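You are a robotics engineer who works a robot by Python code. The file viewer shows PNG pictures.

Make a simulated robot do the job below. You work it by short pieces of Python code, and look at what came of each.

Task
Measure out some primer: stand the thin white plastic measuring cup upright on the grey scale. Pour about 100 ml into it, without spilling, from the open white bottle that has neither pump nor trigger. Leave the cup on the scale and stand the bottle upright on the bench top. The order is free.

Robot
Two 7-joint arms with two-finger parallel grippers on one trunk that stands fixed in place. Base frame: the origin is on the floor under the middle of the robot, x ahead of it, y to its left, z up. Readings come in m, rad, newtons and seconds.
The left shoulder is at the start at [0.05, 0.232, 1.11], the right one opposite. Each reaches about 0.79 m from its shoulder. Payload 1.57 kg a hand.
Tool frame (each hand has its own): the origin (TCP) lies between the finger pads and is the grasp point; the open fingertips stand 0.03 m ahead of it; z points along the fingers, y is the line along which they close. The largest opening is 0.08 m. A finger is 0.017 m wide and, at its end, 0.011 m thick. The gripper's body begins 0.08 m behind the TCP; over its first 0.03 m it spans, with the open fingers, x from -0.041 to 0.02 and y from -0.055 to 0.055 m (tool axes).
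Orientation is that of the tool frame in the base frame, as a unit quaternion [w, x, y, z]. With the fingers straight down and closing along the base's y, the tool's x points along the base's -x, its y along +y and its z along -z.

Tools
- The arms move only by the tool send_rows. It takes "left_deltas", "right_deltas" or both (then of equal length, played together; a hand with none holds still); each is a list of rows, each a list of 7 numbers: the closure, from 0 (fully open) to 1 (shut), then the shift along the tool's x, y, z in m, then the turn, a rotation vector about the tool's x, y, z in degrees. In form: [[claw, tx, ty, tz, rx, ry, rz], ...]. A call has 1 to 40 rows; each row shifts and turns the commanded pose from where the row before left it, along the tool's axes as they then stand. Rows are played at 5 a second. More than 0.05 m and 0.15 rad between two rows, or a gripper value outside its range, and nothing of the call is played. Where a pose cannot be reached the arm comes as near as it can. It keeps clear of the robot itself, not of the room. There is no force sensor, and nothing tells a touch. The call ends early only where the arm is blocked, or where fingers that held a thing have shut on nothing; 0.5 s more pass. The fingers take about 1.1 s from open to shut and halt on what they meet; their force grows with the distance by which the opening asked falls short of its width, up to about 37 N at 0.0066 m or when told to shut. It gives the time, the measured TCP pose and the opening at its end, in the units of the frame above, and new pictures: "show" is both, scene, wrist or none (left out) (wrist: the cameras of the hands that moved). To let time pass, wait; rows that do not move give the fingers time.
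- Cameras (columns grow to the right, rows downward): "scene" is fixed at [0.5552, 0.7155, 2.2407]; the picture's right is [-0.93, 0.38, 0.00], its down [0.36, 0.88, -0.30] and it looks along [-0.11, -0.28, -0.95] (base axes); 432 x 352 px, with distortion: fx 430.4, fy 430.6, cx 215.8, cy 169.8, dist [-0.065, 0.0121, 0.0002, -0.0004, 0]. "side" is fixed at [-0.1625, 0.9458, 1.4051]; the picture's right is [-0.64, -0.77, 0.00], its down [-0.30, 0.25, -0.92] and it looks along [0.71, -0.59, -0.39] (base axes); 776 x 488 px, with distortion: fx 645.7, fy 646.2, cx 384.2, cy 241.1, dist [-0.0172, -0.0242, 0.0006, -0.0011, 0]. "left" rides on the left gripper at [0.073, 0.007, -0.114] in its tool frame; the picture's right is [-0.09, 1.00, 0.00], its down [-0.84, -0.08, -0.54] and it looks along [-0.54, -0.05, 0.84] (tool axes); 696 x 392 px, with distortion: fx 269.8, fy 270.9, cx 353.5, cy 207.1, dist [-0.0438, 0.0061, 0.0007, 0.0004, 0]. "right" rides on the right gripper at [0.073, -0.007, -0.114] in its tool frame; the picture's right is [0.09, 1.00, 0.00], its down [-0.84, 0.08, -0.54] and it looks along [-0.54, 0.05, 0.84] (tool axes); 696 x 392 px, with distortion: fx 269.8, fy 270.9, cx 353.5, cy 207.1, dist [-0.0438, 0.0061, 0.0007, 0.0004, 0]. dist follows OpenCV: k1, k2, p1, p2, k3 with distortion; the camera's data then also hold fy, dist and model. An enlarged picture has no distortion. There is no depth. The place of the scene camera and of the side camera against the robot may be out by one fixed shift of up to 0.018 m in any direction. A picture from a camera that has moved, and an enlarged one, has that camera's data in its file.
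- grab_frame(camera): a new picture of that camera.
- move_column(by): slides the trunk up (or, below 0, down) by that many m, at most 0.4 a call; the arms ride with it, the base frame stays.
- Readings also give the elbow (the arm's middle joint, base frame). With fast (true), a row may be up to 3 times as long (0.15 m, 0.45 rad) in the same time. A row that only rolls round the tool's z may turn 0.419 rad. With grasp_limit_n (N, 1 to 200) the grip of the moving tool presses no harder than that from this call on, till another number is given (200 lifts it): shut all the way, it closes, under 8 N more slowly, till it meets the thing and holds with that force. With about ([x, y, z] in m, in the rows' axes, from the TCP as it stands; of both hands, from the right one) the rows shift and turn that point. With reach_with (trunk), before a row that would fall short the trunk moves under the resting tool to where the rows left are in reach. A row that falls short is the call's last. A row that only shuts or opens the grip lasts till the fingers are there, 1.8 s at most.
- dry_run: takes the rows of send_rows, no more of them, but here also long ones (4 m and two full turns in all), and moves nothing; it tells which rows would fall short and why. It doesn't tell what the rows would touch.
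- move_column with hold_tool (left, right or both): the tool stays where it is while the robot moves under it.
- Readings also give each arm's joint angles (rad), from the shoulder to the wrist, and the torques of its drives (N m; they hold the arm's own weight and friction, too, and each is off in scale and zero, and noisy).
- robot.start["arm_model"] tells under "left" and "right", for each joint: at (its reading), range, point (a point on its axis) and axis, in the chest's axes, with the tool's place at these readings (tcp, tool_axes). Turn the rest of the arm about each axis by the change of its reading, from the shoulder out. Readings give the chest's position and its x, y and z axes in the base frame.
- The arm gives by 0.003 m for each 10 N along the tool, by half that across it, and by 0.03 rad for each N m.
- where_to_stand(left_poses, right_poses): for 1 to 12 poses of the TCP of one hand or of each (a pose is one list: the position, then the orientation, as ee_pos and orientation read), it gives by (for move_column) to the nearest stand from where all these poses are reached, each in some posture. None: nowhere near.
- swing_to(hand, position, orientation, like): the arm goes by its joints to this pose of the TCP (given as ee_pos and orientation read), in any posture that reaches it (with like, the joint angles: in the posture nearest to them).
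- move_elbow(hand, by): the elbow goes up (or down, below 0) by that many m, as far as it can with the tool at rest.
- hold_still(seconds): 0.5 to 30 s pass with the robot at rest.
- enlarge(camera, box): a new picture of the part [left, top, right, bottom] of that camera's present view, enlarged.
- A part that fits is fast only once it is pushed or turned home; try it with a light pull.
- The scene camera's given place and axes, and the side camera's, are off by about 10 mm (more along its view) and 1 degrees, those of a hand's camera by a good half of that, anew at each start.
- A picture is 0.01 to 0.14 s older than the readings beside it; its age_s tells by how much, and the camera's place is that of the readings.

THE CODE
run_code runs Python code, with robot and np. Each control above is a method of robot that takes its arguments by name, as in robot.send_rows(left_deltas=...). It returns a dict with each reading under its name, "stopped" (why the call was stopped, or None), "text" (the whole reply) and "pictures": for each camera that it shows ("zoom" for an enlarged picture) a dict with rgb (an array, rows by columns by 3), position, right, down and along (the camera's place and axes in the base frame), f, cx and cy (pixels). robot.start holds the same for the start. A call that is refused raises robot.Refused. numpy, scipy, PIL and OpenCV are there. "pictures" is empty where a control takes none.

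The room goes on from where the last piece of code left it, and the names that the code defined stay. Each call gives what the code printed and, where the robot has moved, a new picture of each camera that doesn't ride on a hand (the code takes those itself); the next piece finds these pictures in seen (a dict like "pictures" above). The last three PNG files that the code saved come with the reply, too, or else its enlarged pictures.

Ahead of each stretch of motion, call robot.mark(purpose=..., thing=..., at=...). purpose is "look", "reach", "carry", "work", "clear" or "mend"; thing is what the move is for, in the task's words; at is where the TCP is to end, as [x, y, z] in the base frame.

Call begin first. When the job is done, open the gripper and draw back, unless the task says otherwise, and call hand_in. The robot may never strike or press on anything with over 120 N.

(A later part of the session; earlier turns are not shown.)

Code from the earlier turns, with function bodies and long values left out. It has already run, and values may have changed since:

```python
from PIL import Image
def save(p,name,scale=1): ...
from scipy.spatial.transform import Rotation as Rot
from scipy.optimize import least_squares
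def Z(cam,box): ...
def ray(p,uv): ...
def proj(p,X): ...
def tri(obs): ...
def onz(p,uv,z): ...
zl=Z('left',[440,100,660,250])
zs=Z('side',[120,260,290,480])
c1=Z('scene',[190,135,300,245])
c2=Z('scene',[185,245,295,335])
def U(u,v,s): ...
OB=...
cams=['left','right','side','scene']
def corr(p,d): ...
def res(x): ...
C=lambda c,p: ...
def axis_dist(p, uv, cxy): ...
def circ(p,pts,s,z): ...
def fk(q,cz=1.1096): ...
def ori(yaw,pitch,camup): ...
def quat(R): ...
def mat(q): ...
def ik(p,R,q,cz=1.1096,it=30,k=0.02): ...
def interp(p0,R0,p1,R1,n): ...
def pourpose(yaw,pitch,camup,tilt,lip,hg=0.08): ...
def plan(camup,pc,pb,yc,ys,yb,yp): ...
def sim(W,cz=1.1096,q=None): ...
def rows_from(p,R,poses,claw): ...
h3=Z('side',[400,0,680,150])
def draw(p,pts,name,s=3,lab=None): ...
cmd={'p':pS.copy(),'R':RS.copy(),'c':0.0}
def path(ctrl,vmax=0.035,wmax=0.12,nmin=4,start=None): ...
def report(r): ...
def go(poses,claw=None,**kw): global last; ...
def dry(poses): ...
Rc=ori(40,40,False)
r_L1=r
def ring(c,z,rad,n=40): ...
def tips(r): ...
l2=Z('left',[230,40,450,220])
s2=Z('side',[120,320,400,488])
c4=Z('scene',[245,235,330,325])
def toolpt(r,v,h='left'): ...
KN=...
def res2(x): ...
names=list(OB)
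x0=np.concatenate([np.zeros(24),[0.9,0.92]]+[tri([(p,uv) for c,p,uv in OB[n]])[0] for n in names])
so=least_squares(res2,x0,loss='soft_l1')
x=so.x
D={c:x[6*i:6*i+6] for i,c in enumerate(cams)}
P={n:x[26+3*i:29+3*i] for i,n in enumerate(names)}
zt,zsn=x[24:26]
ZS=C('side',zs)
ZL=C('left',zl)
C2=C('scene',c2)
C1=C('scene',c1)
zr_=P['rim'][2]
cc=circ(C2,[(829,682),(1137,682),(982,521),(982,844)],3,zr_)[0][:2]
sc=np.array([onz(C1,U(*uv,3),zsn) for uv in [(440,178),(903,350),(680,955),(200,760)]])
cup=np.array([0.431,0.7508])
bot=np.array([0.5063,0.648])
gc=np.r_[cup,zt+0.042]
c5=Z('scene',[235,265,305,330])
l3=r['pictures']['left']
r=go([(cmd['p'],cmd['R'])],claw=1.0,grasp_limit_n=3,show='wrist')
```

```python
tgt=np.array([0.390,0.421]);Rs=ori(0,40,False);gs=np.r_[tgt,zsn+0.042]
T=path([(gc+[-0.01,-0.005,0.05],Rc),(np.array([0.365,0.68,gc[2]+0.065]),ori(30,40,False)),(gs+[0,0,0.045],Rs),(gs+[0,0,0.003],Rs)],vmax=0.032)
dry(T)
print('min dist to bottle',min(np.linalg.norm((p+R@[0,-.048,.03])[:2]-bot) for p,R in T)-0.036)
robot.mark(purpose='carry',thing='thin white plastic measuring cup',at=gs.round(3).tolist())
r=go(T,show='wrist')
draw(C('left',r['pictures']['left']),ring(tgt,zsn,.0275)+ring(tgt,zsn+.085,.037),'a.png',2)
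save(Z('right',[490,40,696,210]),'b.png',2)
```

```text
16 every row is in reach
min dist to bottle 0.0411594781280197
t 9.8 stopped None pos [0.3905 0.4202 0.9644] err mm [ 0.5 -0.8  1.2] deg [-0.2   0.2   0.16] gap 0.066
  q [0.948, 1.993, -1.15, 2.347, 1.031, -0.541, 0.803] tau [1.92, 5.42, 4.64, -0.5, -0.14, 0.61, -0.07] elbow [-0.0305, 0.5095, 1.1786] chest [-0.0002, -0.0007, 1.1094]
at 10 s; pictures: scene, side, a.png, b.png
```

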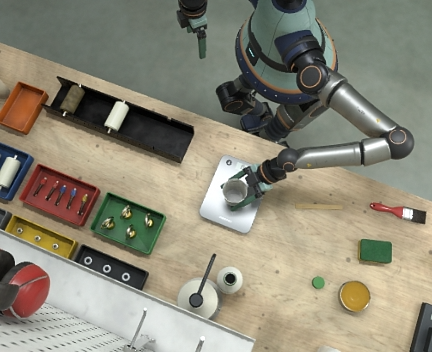

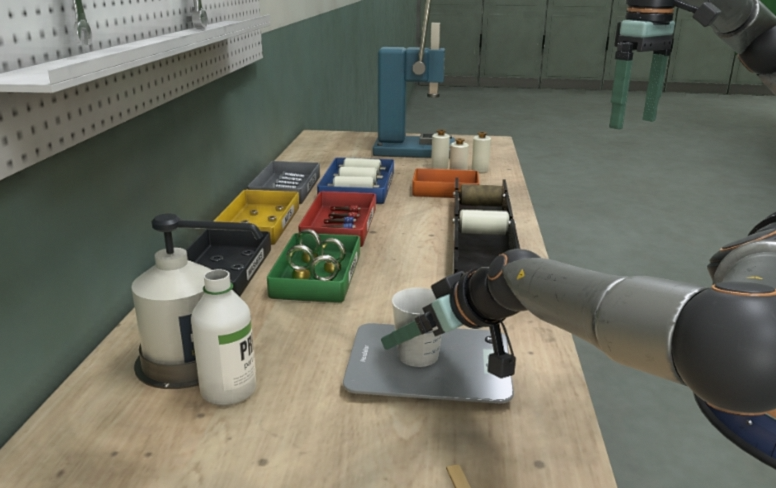

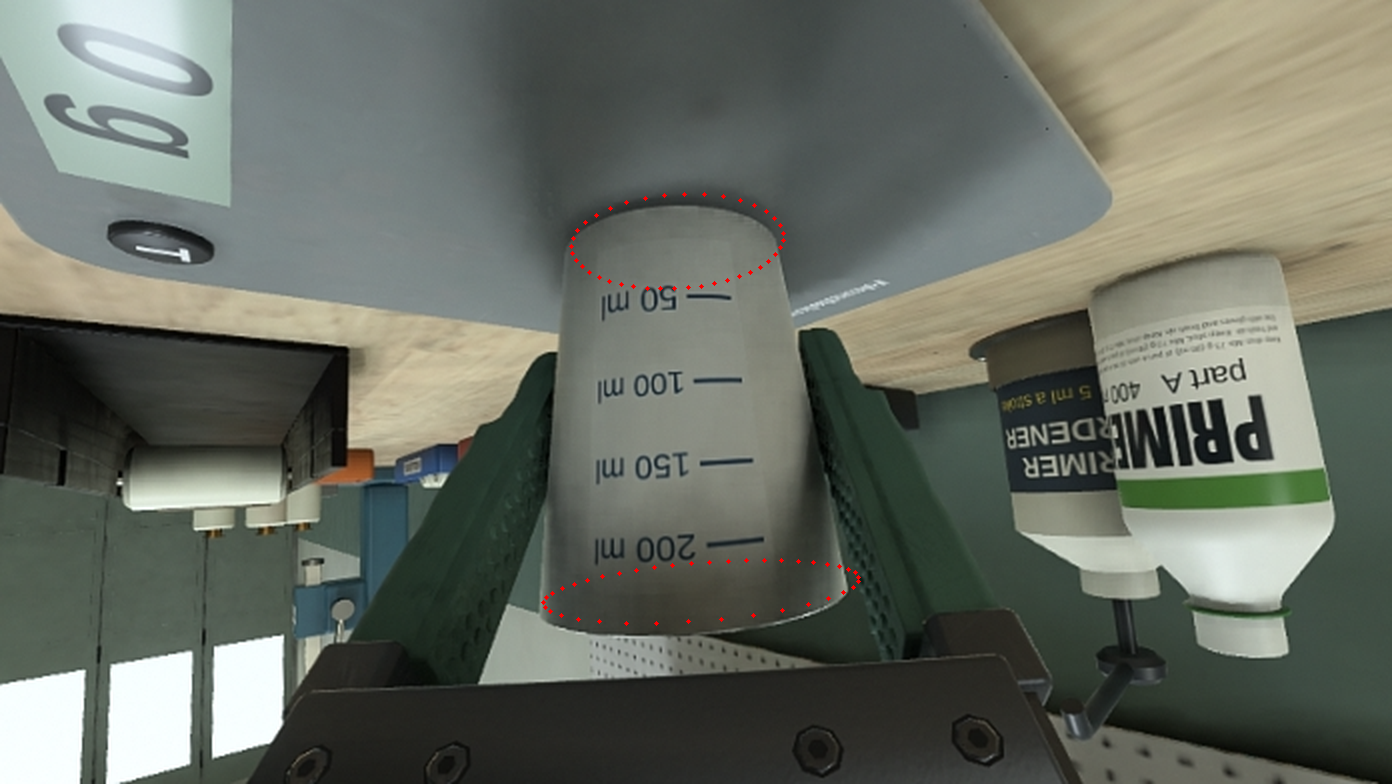

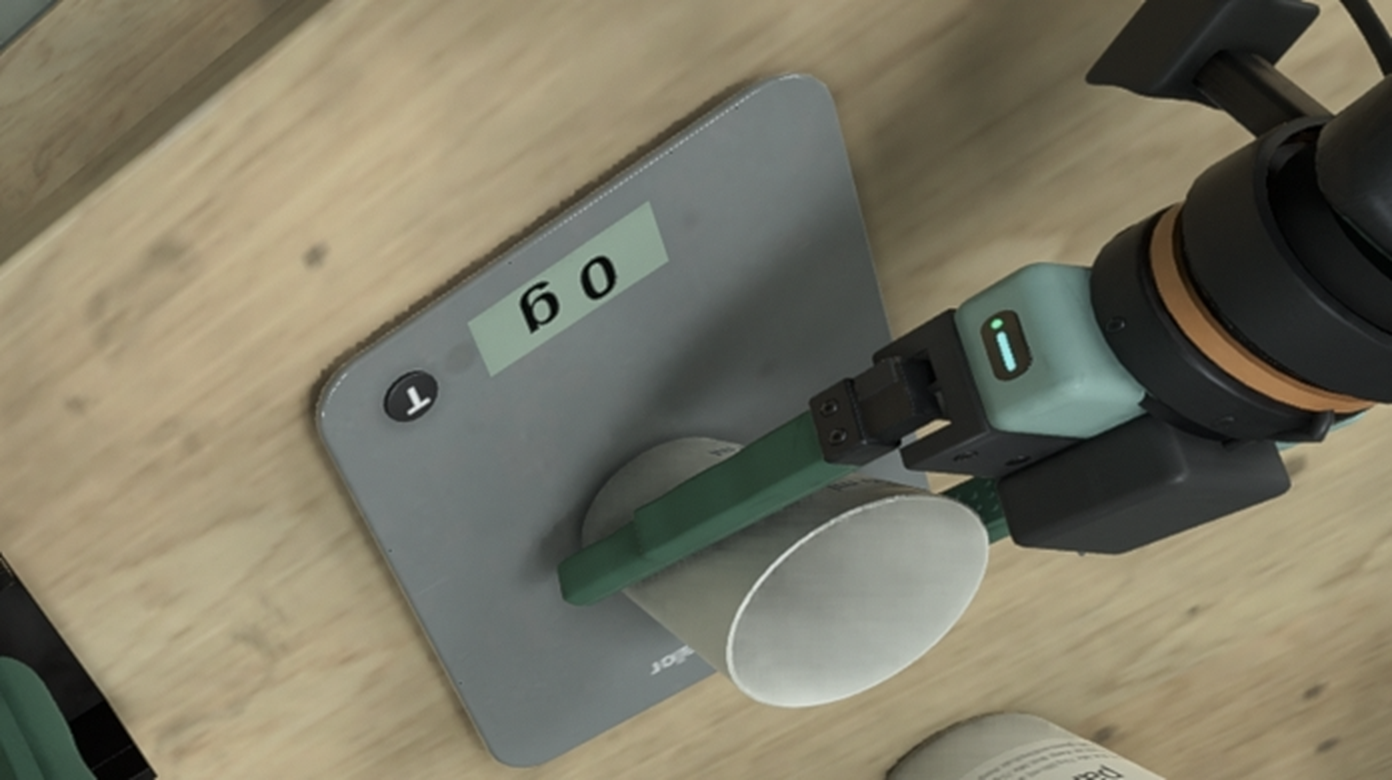

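```python
r=go(path([(gs+[0,0,-0.0003],Rs)],nmin=3),show='wrist')
draw(C('left',r['pictures']['left']),ring(tgt,zsn,.0275),'a.png',2)
def disp(name='b.png'):
    p=Z('right',[525,75,590,125]);im=Image.fromarray(p['rgb']).rotate(150).resize((348,195))
    if name: im.save(name)
    return im
disp()
```

```text
t 10.4 stopped None pos [0.3902 0.4212 0.9603] err mm [0.2 0.2 0.4] deg [-0.1   0.2  -0.05] gap 0.066
  q [0.948, 1.991, -1.162, 2.346, 1.014, -0.536, 0.812] tau [2.91, 4.53, 4.72, -0.56, -0.29, 0.56, 0.04] elbow [-0.0265, 0.5084, 1.1772] chest [-0.0002, -0.0007, 1.1093]
at 10 s; pictures: scene, side, a.png, b.png
```

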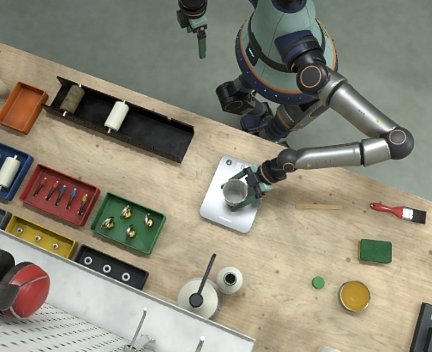

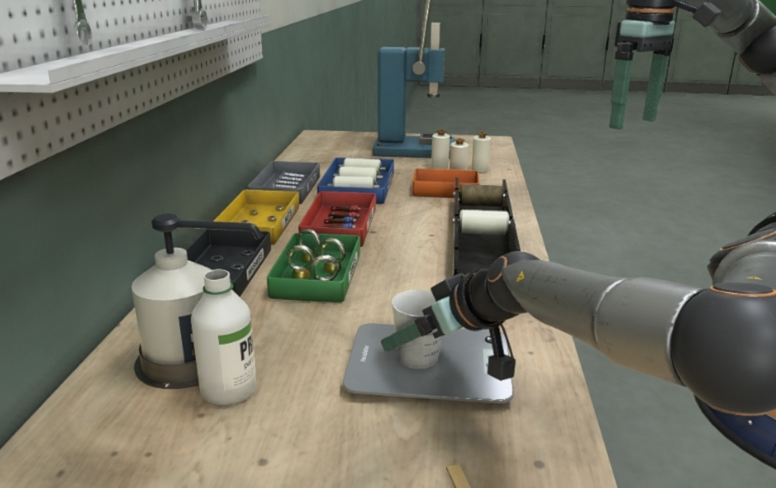

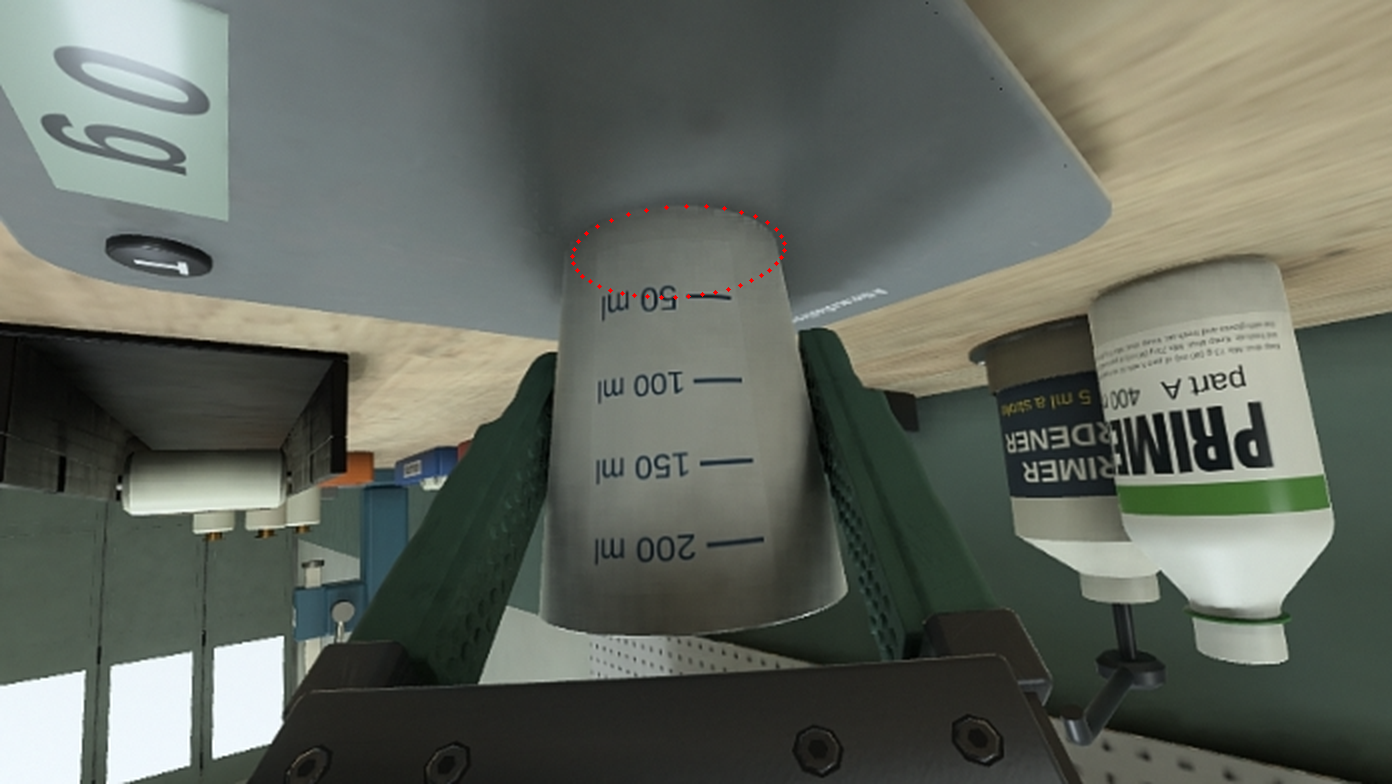

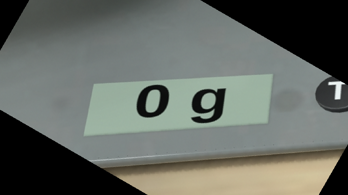

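```python
YB,PB,HG=20,22,0.070
Rb=ori(YB,PB,False);gb=np.r_[bot,zt+HG]
preb=gb-0.085*Rb[:,2]
p_rel=cmd['p']+[0,0,-0.0006]
T=path([(p_rel-0.07*Rs[:,2],Rs),(p_rel+[-0.066,0.002,0.10],ori(0,40,False)),(preb-0.06*Rb[:,2]+[0,0,0.015],ori(16,25,False)),(preb,Rb)],vmax=0.028,start=(p_rel,Rs))
def cupclear(p,R):
    pts=p+np.array([[a,b,c] for a in(-.0085,.0085) for b in(-.051,-.04,.04,.051) for c in np.linspace(-.06,.03,10)])@R.T
    h=pts[:,2]-zsn;rr=np.linalg.norm(pts[:,:2]-tgt,axis=1)-np.interp(h,[0,.085],[.0275,.037])
    return np.where(h>.085,np.hypot(np.maximum(rr,0),h-.085),rr).min()
print([round(cupclear(p,R),3) for p,R in T])
dr=robot.dry_run(left_deltas=rows_from(cmd['p'],cmd['R'],T,0))['text'];print(dr)
if dr.startswith('every') and min(cupclear(p,R) for p,R in T)>0.004:
    robot.mark(purpose='clear',thing='thin white plastic measuring cup',at=p_rel.round(3).tolist())
    r=go([(p_rel,Rs),(p_rel,Rs)],claw=[1.0,0.0])
    if r['left_finger_gap']>0.078:
        robot.mark(purpose='reach',thing='open white bottle',at=gb.round(3).tolist())
        r=go(T,show='wrist')
        l4=r['pictures']['left'];r_l4=r
        draw(C('left',l4),ring(bot,zt+.01,.036)+ring(bot,zt+.11,.036)+ring(bot,zt+.1675,.015)+tips(r),'a.png',2)
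        disp()
        c6=Z('scene',[195,235,295,315]);save(c6,'c.png',3)
```

```text
[np.float64(0.007), np.float64(0.007), np.float64(0.006), np.float64(0.012), np.float64(0.022), np.float64(0.023), np.float64(0.024), np.float64(0.023), np.float64(0.037), np.float64(0.059), np.float64(0.077), np.float64(0.089), np.float64(0.093), np.float64(0.095), np.float64(0.096)]
every row is in reach
t 11.2 stopped None pos [0.3909 0.4203 0.9599] err mm [ 0.9 -0.7  0.6] deg [0.1  0.1  0.05] gap 0.0801
  q [0.951, 1.99, -1.171, 2.349, 0.993, -0.538, 0.824] tau [1.9, 5.26, 5.12, -0.09, -0.16, 0.41, -0.08] elbow [-0.0288, 0.5097, 1.1753] chest [-0.0002, -0.0007, 1.1094]
t 14.5 stopped None pos [0.4326 0.6207 1.0022] err mm [ 0.4 -0.3  0.2] deg [ 0.02  0.01 -0.27] gap 0.0801
  q [1.312, 1.922, -1.492, 1.85, 0.731, -0.332, 0.956] tau [3.28, 2.15, 6.02, 0.12, -0.29, 0.41, 0.03] elbow [-0.0297, 0.5156, 1.1339] chest [-0.0002, -0.0006, 1.109]
at 15 s; pictures: scene, side, a.png, b.png, c.png
```

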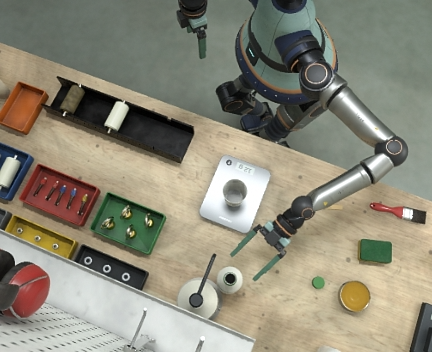

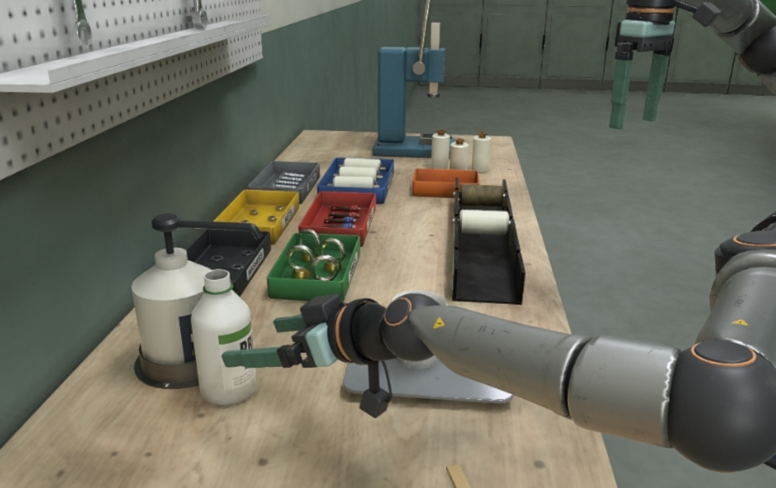

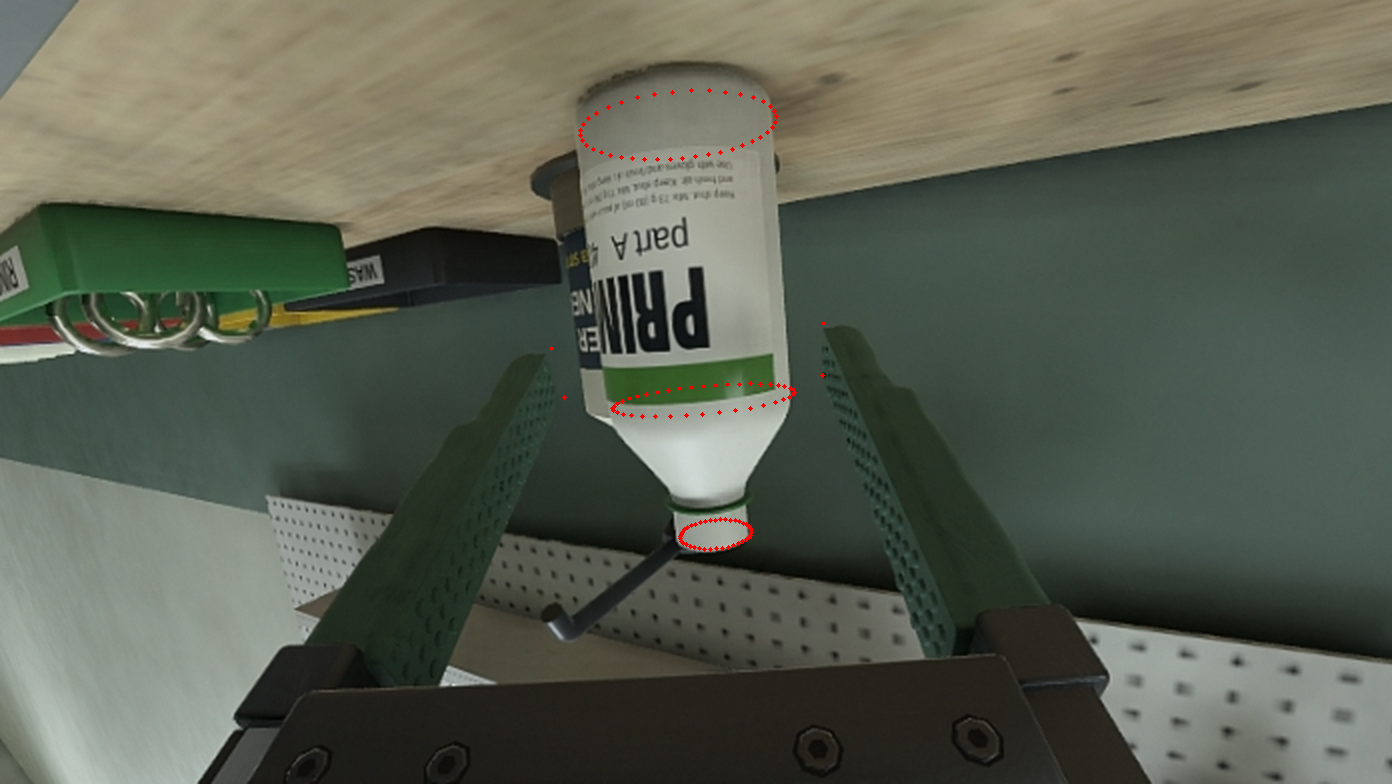

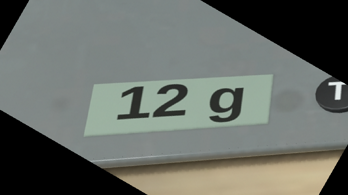

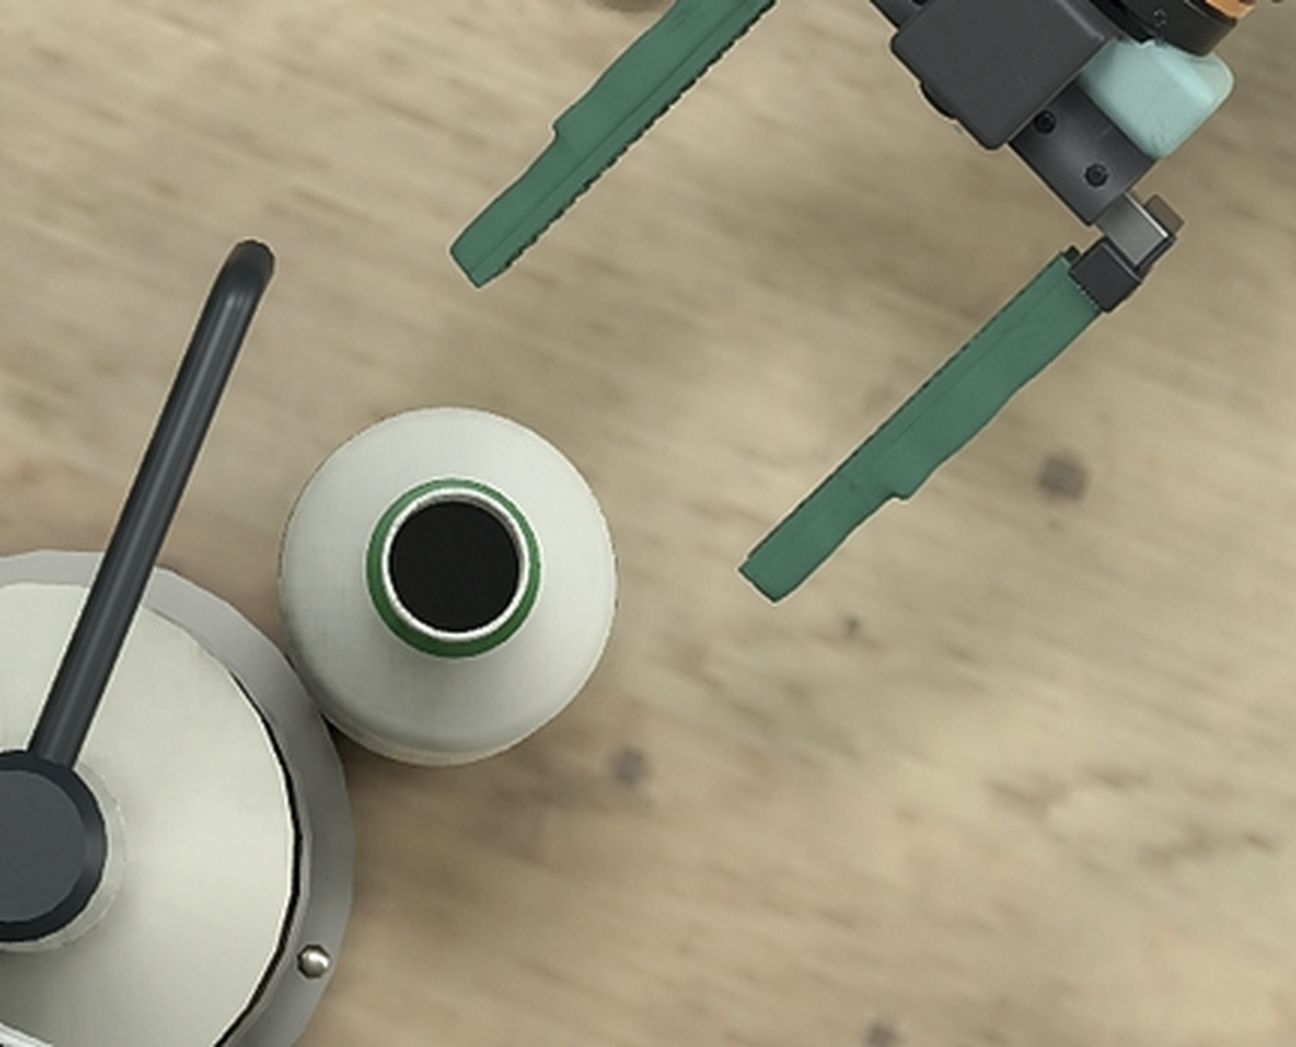

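```python
C6=C('scene',c6)
ta=toolpt(r,[-.008,-.04,.03]);tb=toolpt(r,[-.008,.04,.03])
ea=onz(C6,U(478,288,3),ta[2])-ta;eb=onz(C6,U(739,571,3),tb[2])-tb
lat=((ea+eb)/2)@Rb[:,1];print(ea,eb,lat)
print(circ(C6,[(280,585),(618,580),(448,407)],3,zt+.113))
tau_empty=r['left_joint torques']
if abs(lat)<0.0015:
    r=go(path([(gb,Rb)],vmax=0.018),show='wrist')
    draw(C('left',r['pictures']['left']),ring(bot,zt+.01,.036)+ring(bot,zt+.11,.036)+tips(r),'a.png',2)
    c7=Z('scene',[195,245,275,315]);save(c7,'c.png',2)
```

```text
[-2.74040396e-04 -2.44076709e-06  1.11022302e-16] [-7.12589924e-04  1.99553931e-03  1.11022302e-16] 0.0011051737189105022
(array([0.5063, 0.6483, 0.0361]), np.float64(0.0))
t 16.4 stopped None pos [0.5074 0.6488 0.9708] err mm [1.1 0.8 0.7] deg [ 0.03 -0.05  0.16] gap 0.0801
  q [1.295, 1.637, -1.513, 1.517, 0.712, -0.274, 0.958] tau [5.5, 2.96, 6.2, 0.04, -0.2, 0.42, -0.01] elbow [0.0492, 0.5262, 1.1069] chest [-0.0002, -0.0007, 1.109]
at 16 s; pictures: scene, side, a.png, c.png
```

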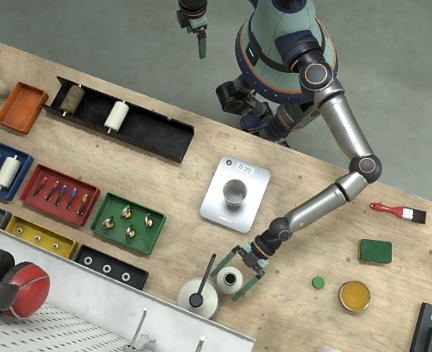

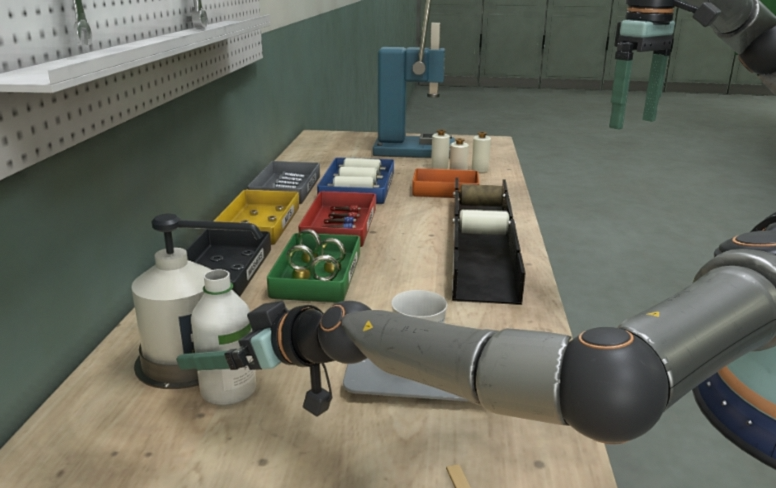

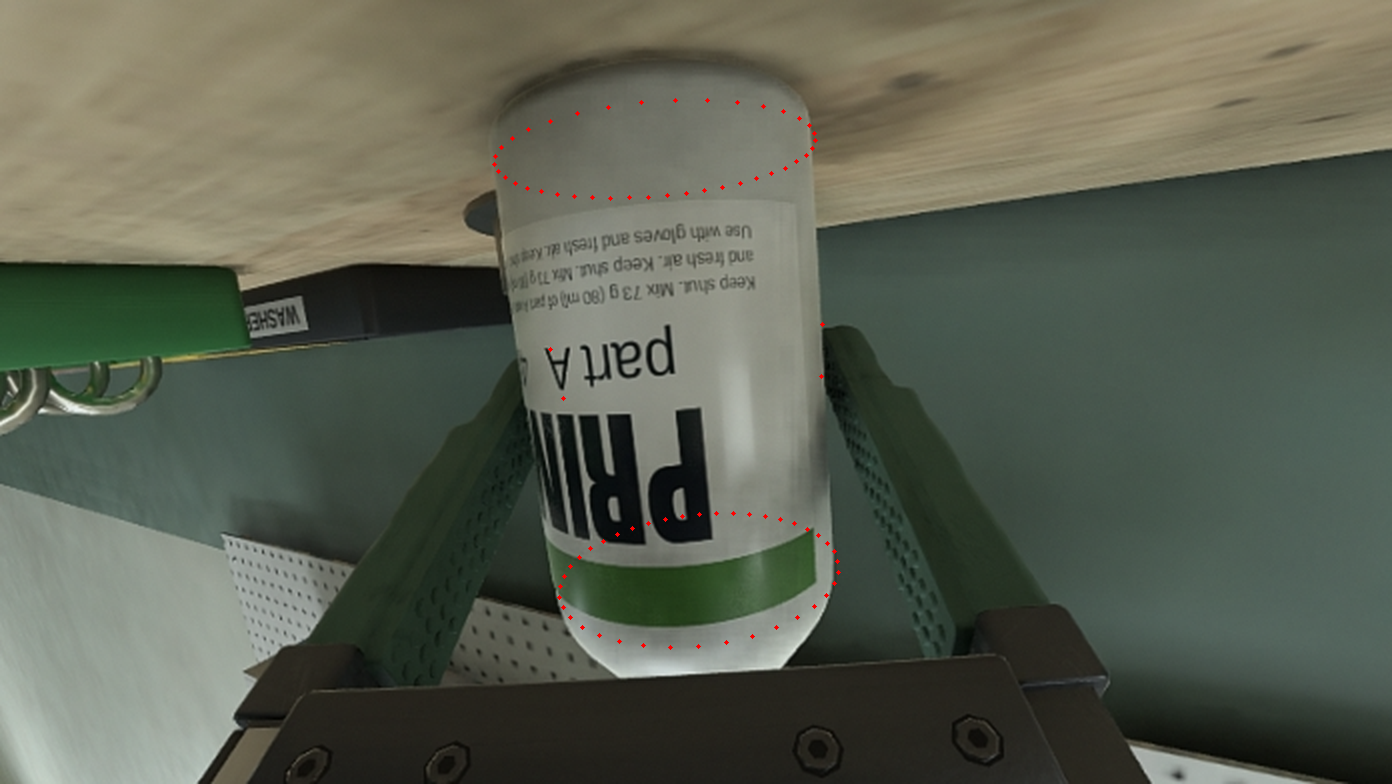

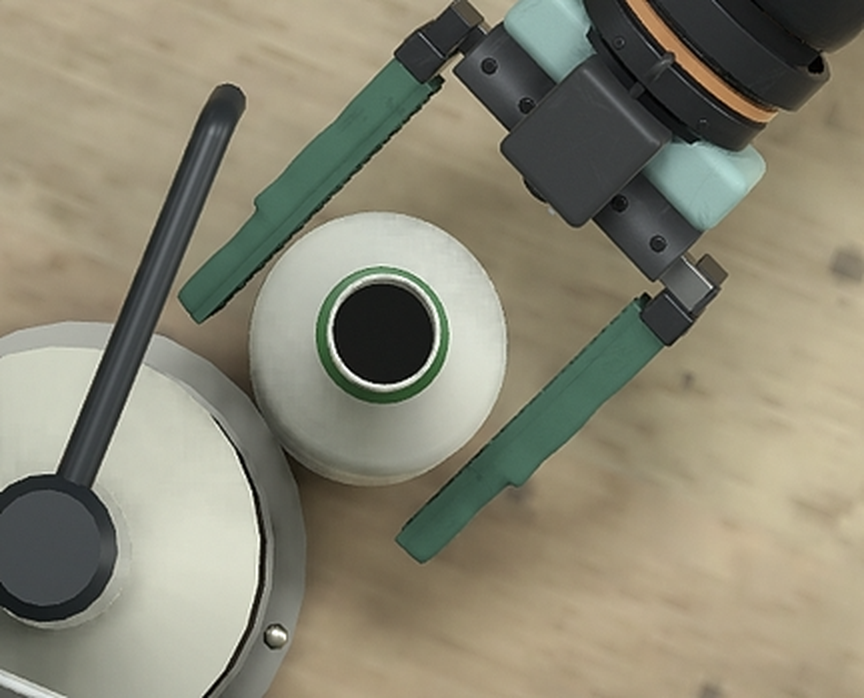

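```python
r=go([(cmd['p'],cmd['R'])],claw=1.0,grasp_limit_n=20,show='wrist');r_gb=r;l_gb=r['pictures']['left']
c8=Z('scene',[195,245,275,315])
c9=Z('scene',[200,155,275,225]);rz=Z('right',[520,70,696,200])
draw(C('scene',c8),ring(bot,P['mouth'][2],.015),'a.png',2)
draw(C('scene',c9),ring(tgt,zsn+.0845,.037),'b.png',2)
draw(C('right',rz),ring(tgt,zsn+.0845,.037),'c.png',2)
prof_h=[0.002,0.005,0.110,0.118,0.146,0.150,0.1675];prof_r=[0.031,0.035,0.035,0.0335,0.0155,0.0138,0.0138]
gx,gy,gz=np.meshgrid(np.arange(-.0355,.036,.001),np.arange(-.0355,.036,.001),np.arange(.0025,.1675,.001),indexing='ij')
m=np.hypot(gx,gy)<np.interp(gz,prof_h,prof_r);vx,vz=gx[m],gz[m]
def keep(t,head=0):
    t=np.radians(t);return np.clip((head-((vz-.1675)*np.cos(t)-(vx-.0138)*np.sin(t)))/.001+.5,0,1).sum()*1e-3
for t in [0,20,30,40,45,50,55,60,65,70,75,80,85,90,95,100]:print(t,round(keep(t)),round(keep(t,.003)),round(keep(t,.006)))
```

```text
t 17.4 stopped None pos [0.5075 0.6485 0.9709] err mm [1.2 0.5 0.8] deg [ 0.01 -0.15 -0.01] gap 0.0699
  q [1.295, 1.637, -1.513, 1.518, 0.71, -0.276, 0.96] tau [6.19, 3.38, 6.19, -0.12, -0.17, 0.44, 0.0] elbow [0.0492, 0.5262, 1.1069] chest [-0.0002, -0.0007, 1.109]
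0 512 512 512
20 510 511 512
30 508 510 511
40 506 508 510
45 503 507 509
50 497 503 507
55 487 495 502
60 472 483 493
65 450 464 477
70 415 435 452
75 358 385 409
80 282 311 340
85 201 230 259
90 123 150 179
95 56 79 104
100 16 29 45
at 17 s; pictures: scene, side, a.png, b.png, c.png
```

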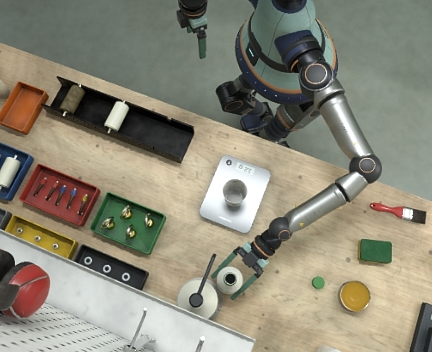

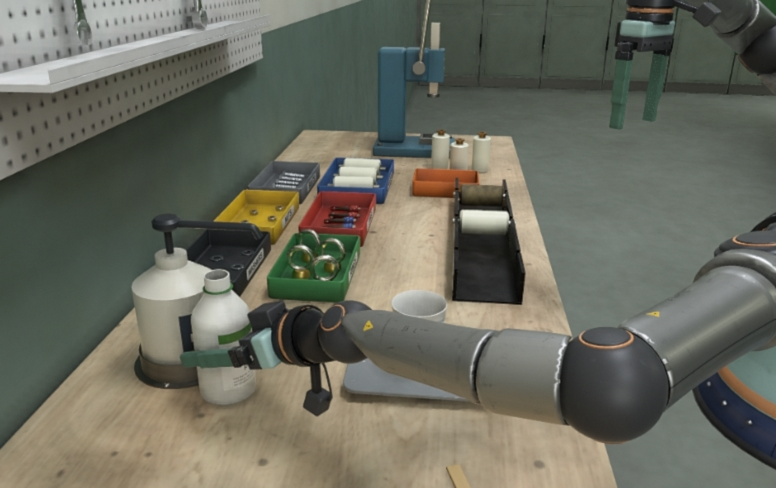

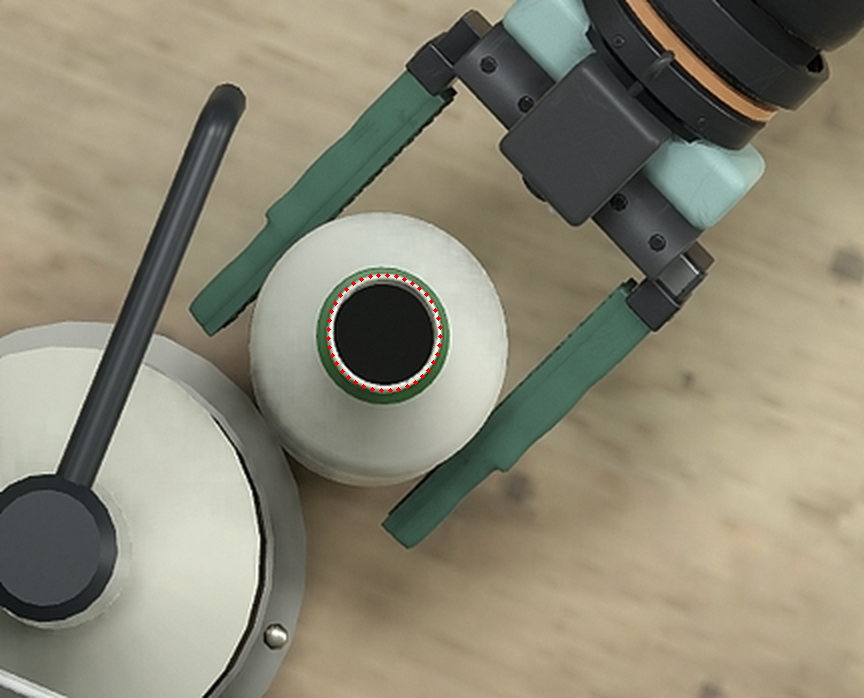

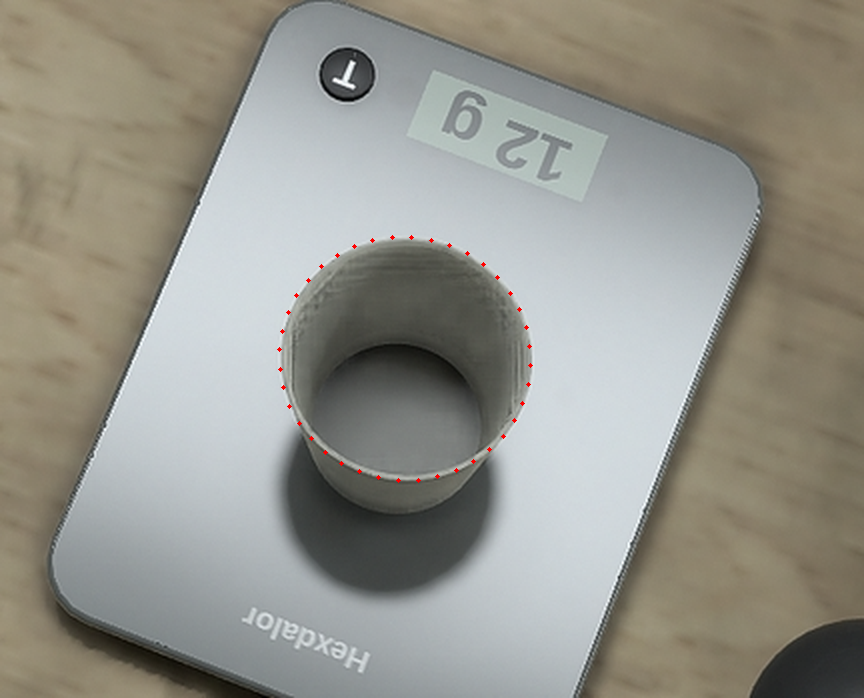

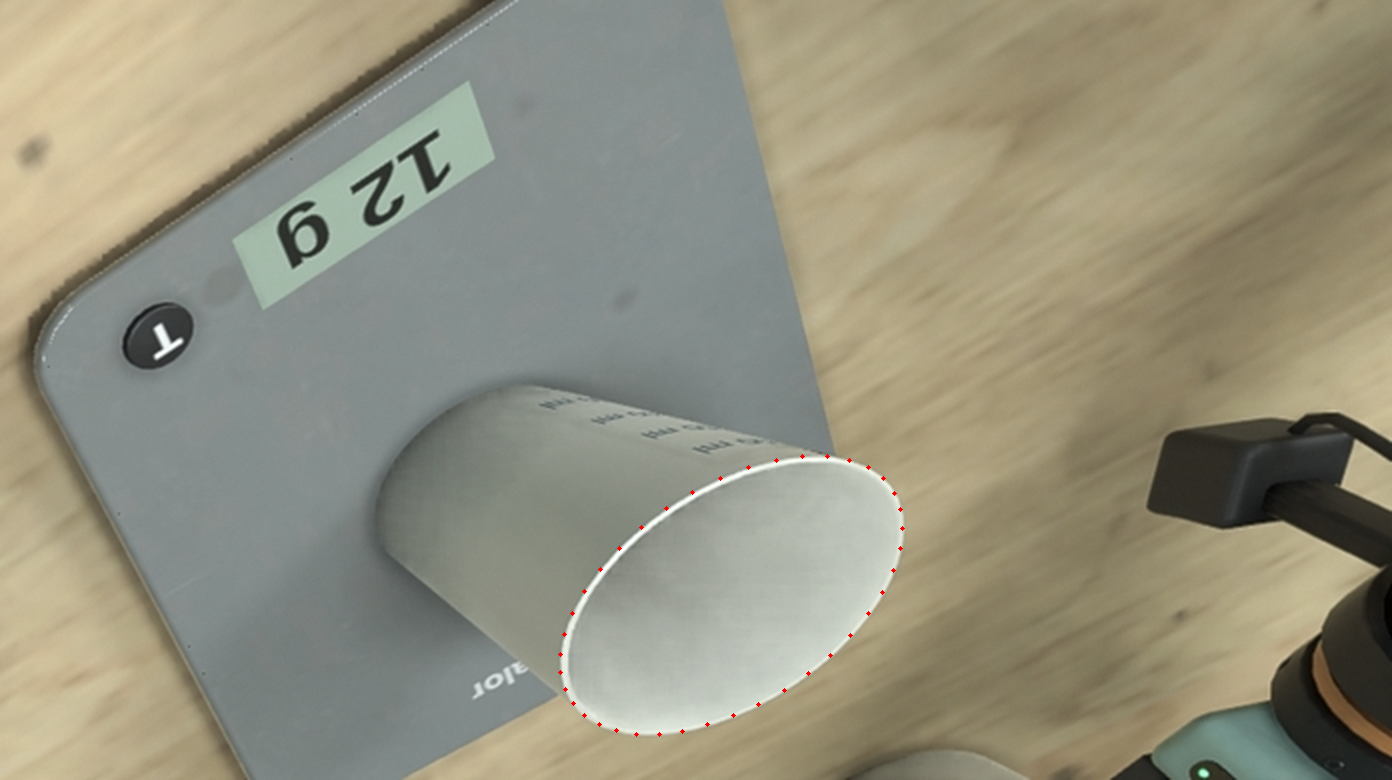

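```python
Rg=mat(r_gb['left_orientation']);pg=np.array(r_gb['left_ee_pos'])
def Rz(a):return Rot.from_euler('z',a,degrees=True).as_matrix()
B_o=Rg.T@(np.r_[bot,zt]-pg);B_R=Rg.T@Rz(YB)      # bottle frame in tool frame
lipB=np.array([0,-0.0145,0.1675])
def bpose(yaw,tilt,pt,ptB=lipB):
    Rw=Rz(yaw)@Rot.from_euler('x',tilt,degrees=True).as_matrix()
    R=Rw@B_R.T
    return pt-Rw@ptB-R@B_o,R
oh=[0,0.004,0.112,0.122,0.146,0.150,0.151,0.154,0.155,0.1675];orr=[0.032,0.036,0.036,0.0335,0.0175,0.0175,0.0183,0.0183,0.0152,0.0152]
BS=np.array([p for h in np.linspace(0,.1675,120) for p in ring([0,0],h,np.interp(h,oh,orr),48)])
BT=BS@B_R.T+B_o
def box(x,y,z,n=6):return np.array([[a,b,c] for a in np.linspace(*x,n) for b in np.linspace(*y,n) for c in np.linspace(*z,n)])
HT=np.r_[box((-.009,.009),(-.05,.05),(-.08,.03)),box((-.041,.02),(-.055,.055),(-.125,-.08)),box((.06,.105),(-.01,.025),(-.145,-.105)),box((-.04,.04),(-.04,.04),(-.25,-.125))]
def cupdist(pts):
    h=pts[:,2]-zsn;rr=np.linalg.norm(pts[:,:2]-tgt,axis=1)-np.interp(h,[0,.085],[.0275,.037])
    return np.where(h>.085,np.hypot(rr,h-.085),np.abs(rr)).min()
sp=np.linspace([0.608,0.665,1.113],[0.522,0.578,1.097],20)
def clear(p,R):
    b=p+BT@R.T;h=p+HT@R.T
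    return [round(float(v),3) for v in (cupdist(b),cupdist(h),b[:,2].min()-zsn,h[:,2].min()-zsn,np.linalg.norm(b[::7,None]-sp,axis=2).min()-.007)]
def lip(t): return np.r_[tgt+[0,np.interp(t,[60,72,85],[0.018,0.015,0.013])],zsn+.085+np.interp(t,[60,70,80,90,100],[0.034,0.024,0.018,0.014,0.012])]
for t in range(60,101,5):print(t,bpose(0,t,lip(t))[0].round(3),clear(*bpose(0,t,lip(t))))
cB=np.array([0,0,HG])
T=path([(gb+[-0.004,-0.001,0.022],Rb),bpose(14,0,np.array([0.42,0.62,1.01]),cB),bpose(4,22,np.array([0.392,0.56,1.018]),cB),bpose(0,60,lip(60))],vmax=0.018,wmax=0.075)
for p,R in T:print(p.round(3),round(np.degrees(np.arccos(min(1,(R@B_R)[2,2])))),clear(p,R))
dry(T+[bpose(0,t,lip(t)) for t in range(65,101,5)])
```

```text
60 [0.391 0.53  1.001] [0.007, 0.027, 0.019, 0.03, 0.127]
65 [0.391 0.532 1.005] [0.007, 0.028, 0.026, 0.033, 0.125]
70 [0.391 0.532 1.008] [0.006, 0.03, 0.033, 0.036, 0.122]
75 [0.391 0.533 1.013] [0.006, 0.032, 0.043, 0.042, 0.118]
80 [0.391 0.533 1.019] [0.006, 0.033, 0.053, 0.048, 0.114]
85 [0.391 0.532 1.025] [0.007, 0.034, 0.065, 0.053, 0.109]
90 [0.391 0.531 1.032] [0.008, 0.035, 0.077, 0.059, 0.104]
95 [0.391 0.529 1.039] [0.009, 0.035, 0.081, 0.059, 0.099]
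100 [0.391 0.527 1.046] [0.011, 0.036, 0.086, 0.059, 0.095]
[0.505 0.648 0.974] 0 [0.18, 0.097, -0.015, -0.002, 0.049]
[0.498 0.645 0.985] 0 [0.175, 0.095, -0.004, 0.009, 0.047]
[0.483 0.641 0.994] 0 [0.165, 0.094, 0.005, 0.018, 0.051]
[0.467 0.635 1.   ] 0 [0.154, 0.094, 0.011, 0.024, 0.056]
[0.451 0.63  1.004] 0 [0.144, 0.094, 0.015, 0.027, 0.062]
[0.435 0.621 1.008] 2 [0.132, 0.092, 0.018, 0.031, 0.068]
[0.422 0.611 1.011] 4 [0.119, 0.087, 0.02, 0.033, 0.073]
[0.412 0.599 1.013] 8 [0.106, 0.082, 0.021, 0.035, 0.078]
[0.406 0.588 1.015] 12 [0.094, 0.076, 0.021, 0.036, 0.082]
[0.403 0.579 1.015] 16 [0.084, 0.067, 0.02, 0.037, 0.086]
[0.4   0.572 1.015] 20 [0.075, 0.06, 0.02, 0.037, 0.089]
[0.398 0.566 1.015] 24 [0.067, 0.054, 0.019, 0.038, 0.093]
[0.396 0.56  1.014] 28 [0.059, 0.048, 0.018, 0.038, 0.097]
[0.395 0.555 1.012] 33 [0.051, 0.045, 0.017, 0.038, 0.101]
[0.394 0.551 1.011] 37 [0.044, 0.041, 0.017, 0.039, 0.106]
[0.393 0.547 1.009] 41 [0.037, 0.034, 0.017, 0.039, 0.11]
[0.393 0.543 1.008] 45 [0.03, 0.029, 0.017, 0.04, 0.114]
[0.392 0.539 1.006] 49 [0.023, 0.026, 0.017, 0.037, 0.119]
[0.392 0.535 1.004] 54 [0.017, 0.025, 0.018, 0.034, 0.122]
[0.391 0.532 1.003] 57 [0.012, 0.026, 0.018, 0.032, 0.125]
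[0.391 0.531 1.002] 59 [0.009, 0.027, 0.019, 0.031, 0.126]
[0.391 0.53  1.001] 60 [0.007, 0.027, 0.019, 0.03, 0.127]
30 every row is in reach
at 17 s; pictures: scene, side
```

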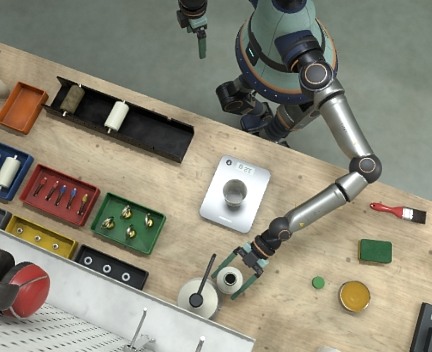

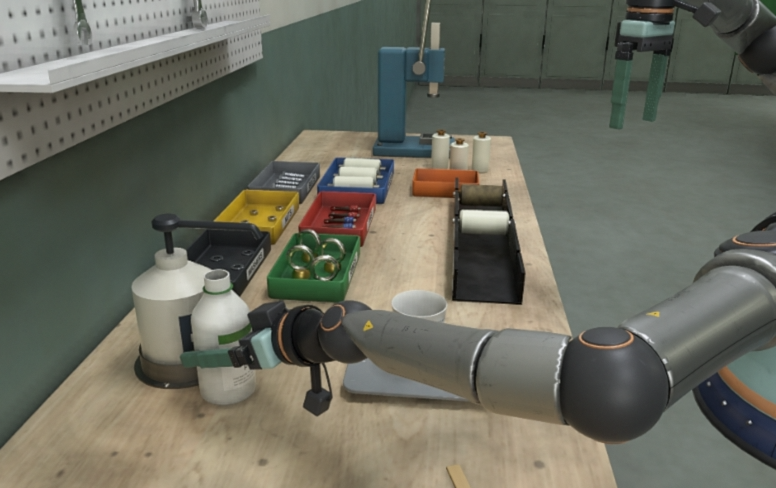

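```python
def lip(t): return np.r_[tgt+[0,np.interp(t,[55,60,72,85],[0.021,0.018,0.015,0.013])],zsn+.088+np.interp(t,[55,60,70,80,90,100],[0.041,0.034,0.024,0.018,0.014,0.012])]
T=path([(gb+[-0.004,-0.001,0.022],Rb),bpose(14,0,np.array([0.42,0.62,1.012]),cB),bpose(4,20,np.array([0.392,0.565,1.02]),cB),bpose(0,55,lip(55))],vmax=0.018,wmax=0.07)
print(np.array([clear(p,R) for p,R in T])[5:].min(0))
robot.mark(purpose='carry',thing='open white bottle',at=T[-1][0].round(3).tolist())
r=go(T,show='wrist')
def bpts(r):
    Q=np.array(ring([0,0],.1675,.015,24)+ring([0,0],.11,.036,24)+ring([0,0],.004,.036,24))
    return np.array(r['left_ee_pos'])+(Q@B_R.T+B_o)@mat(r['left_orientation']).T
def views(r):
    draw(C('scene',Z('scene',[195,155,285,275])),bpts(r),'a.png',3)
    draw(C('right',Z('right',[520,70,696,215])),bpts(r),'b.png',2)
    draw(C('side',Z('side',[270,230,520,420])),bpts(r),'c.png',2)
views(r)
```

```text
[0.011 0.025 0.017 0.032 0.067]
t 22.1 stopped None pos [0.3924 0.5308 1.003 ] err mm [ 1.1  1.2 -0.7] deg [-0.18  0.07  0.02] gap 0.0699
  q [1.676, 2.112, -1.88, 2.26, 0.033, -0.485, 0.449] tau [1.48, -1.07, 6.93, 1.13, -0.67, 0.28, -0.11] elbow [-0.0835, 0.4936, 1.091] chest [0.0015, 0.0, 1.1117]
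at 22 s; pictures: scene, side, a.png, b.png, c.png
```

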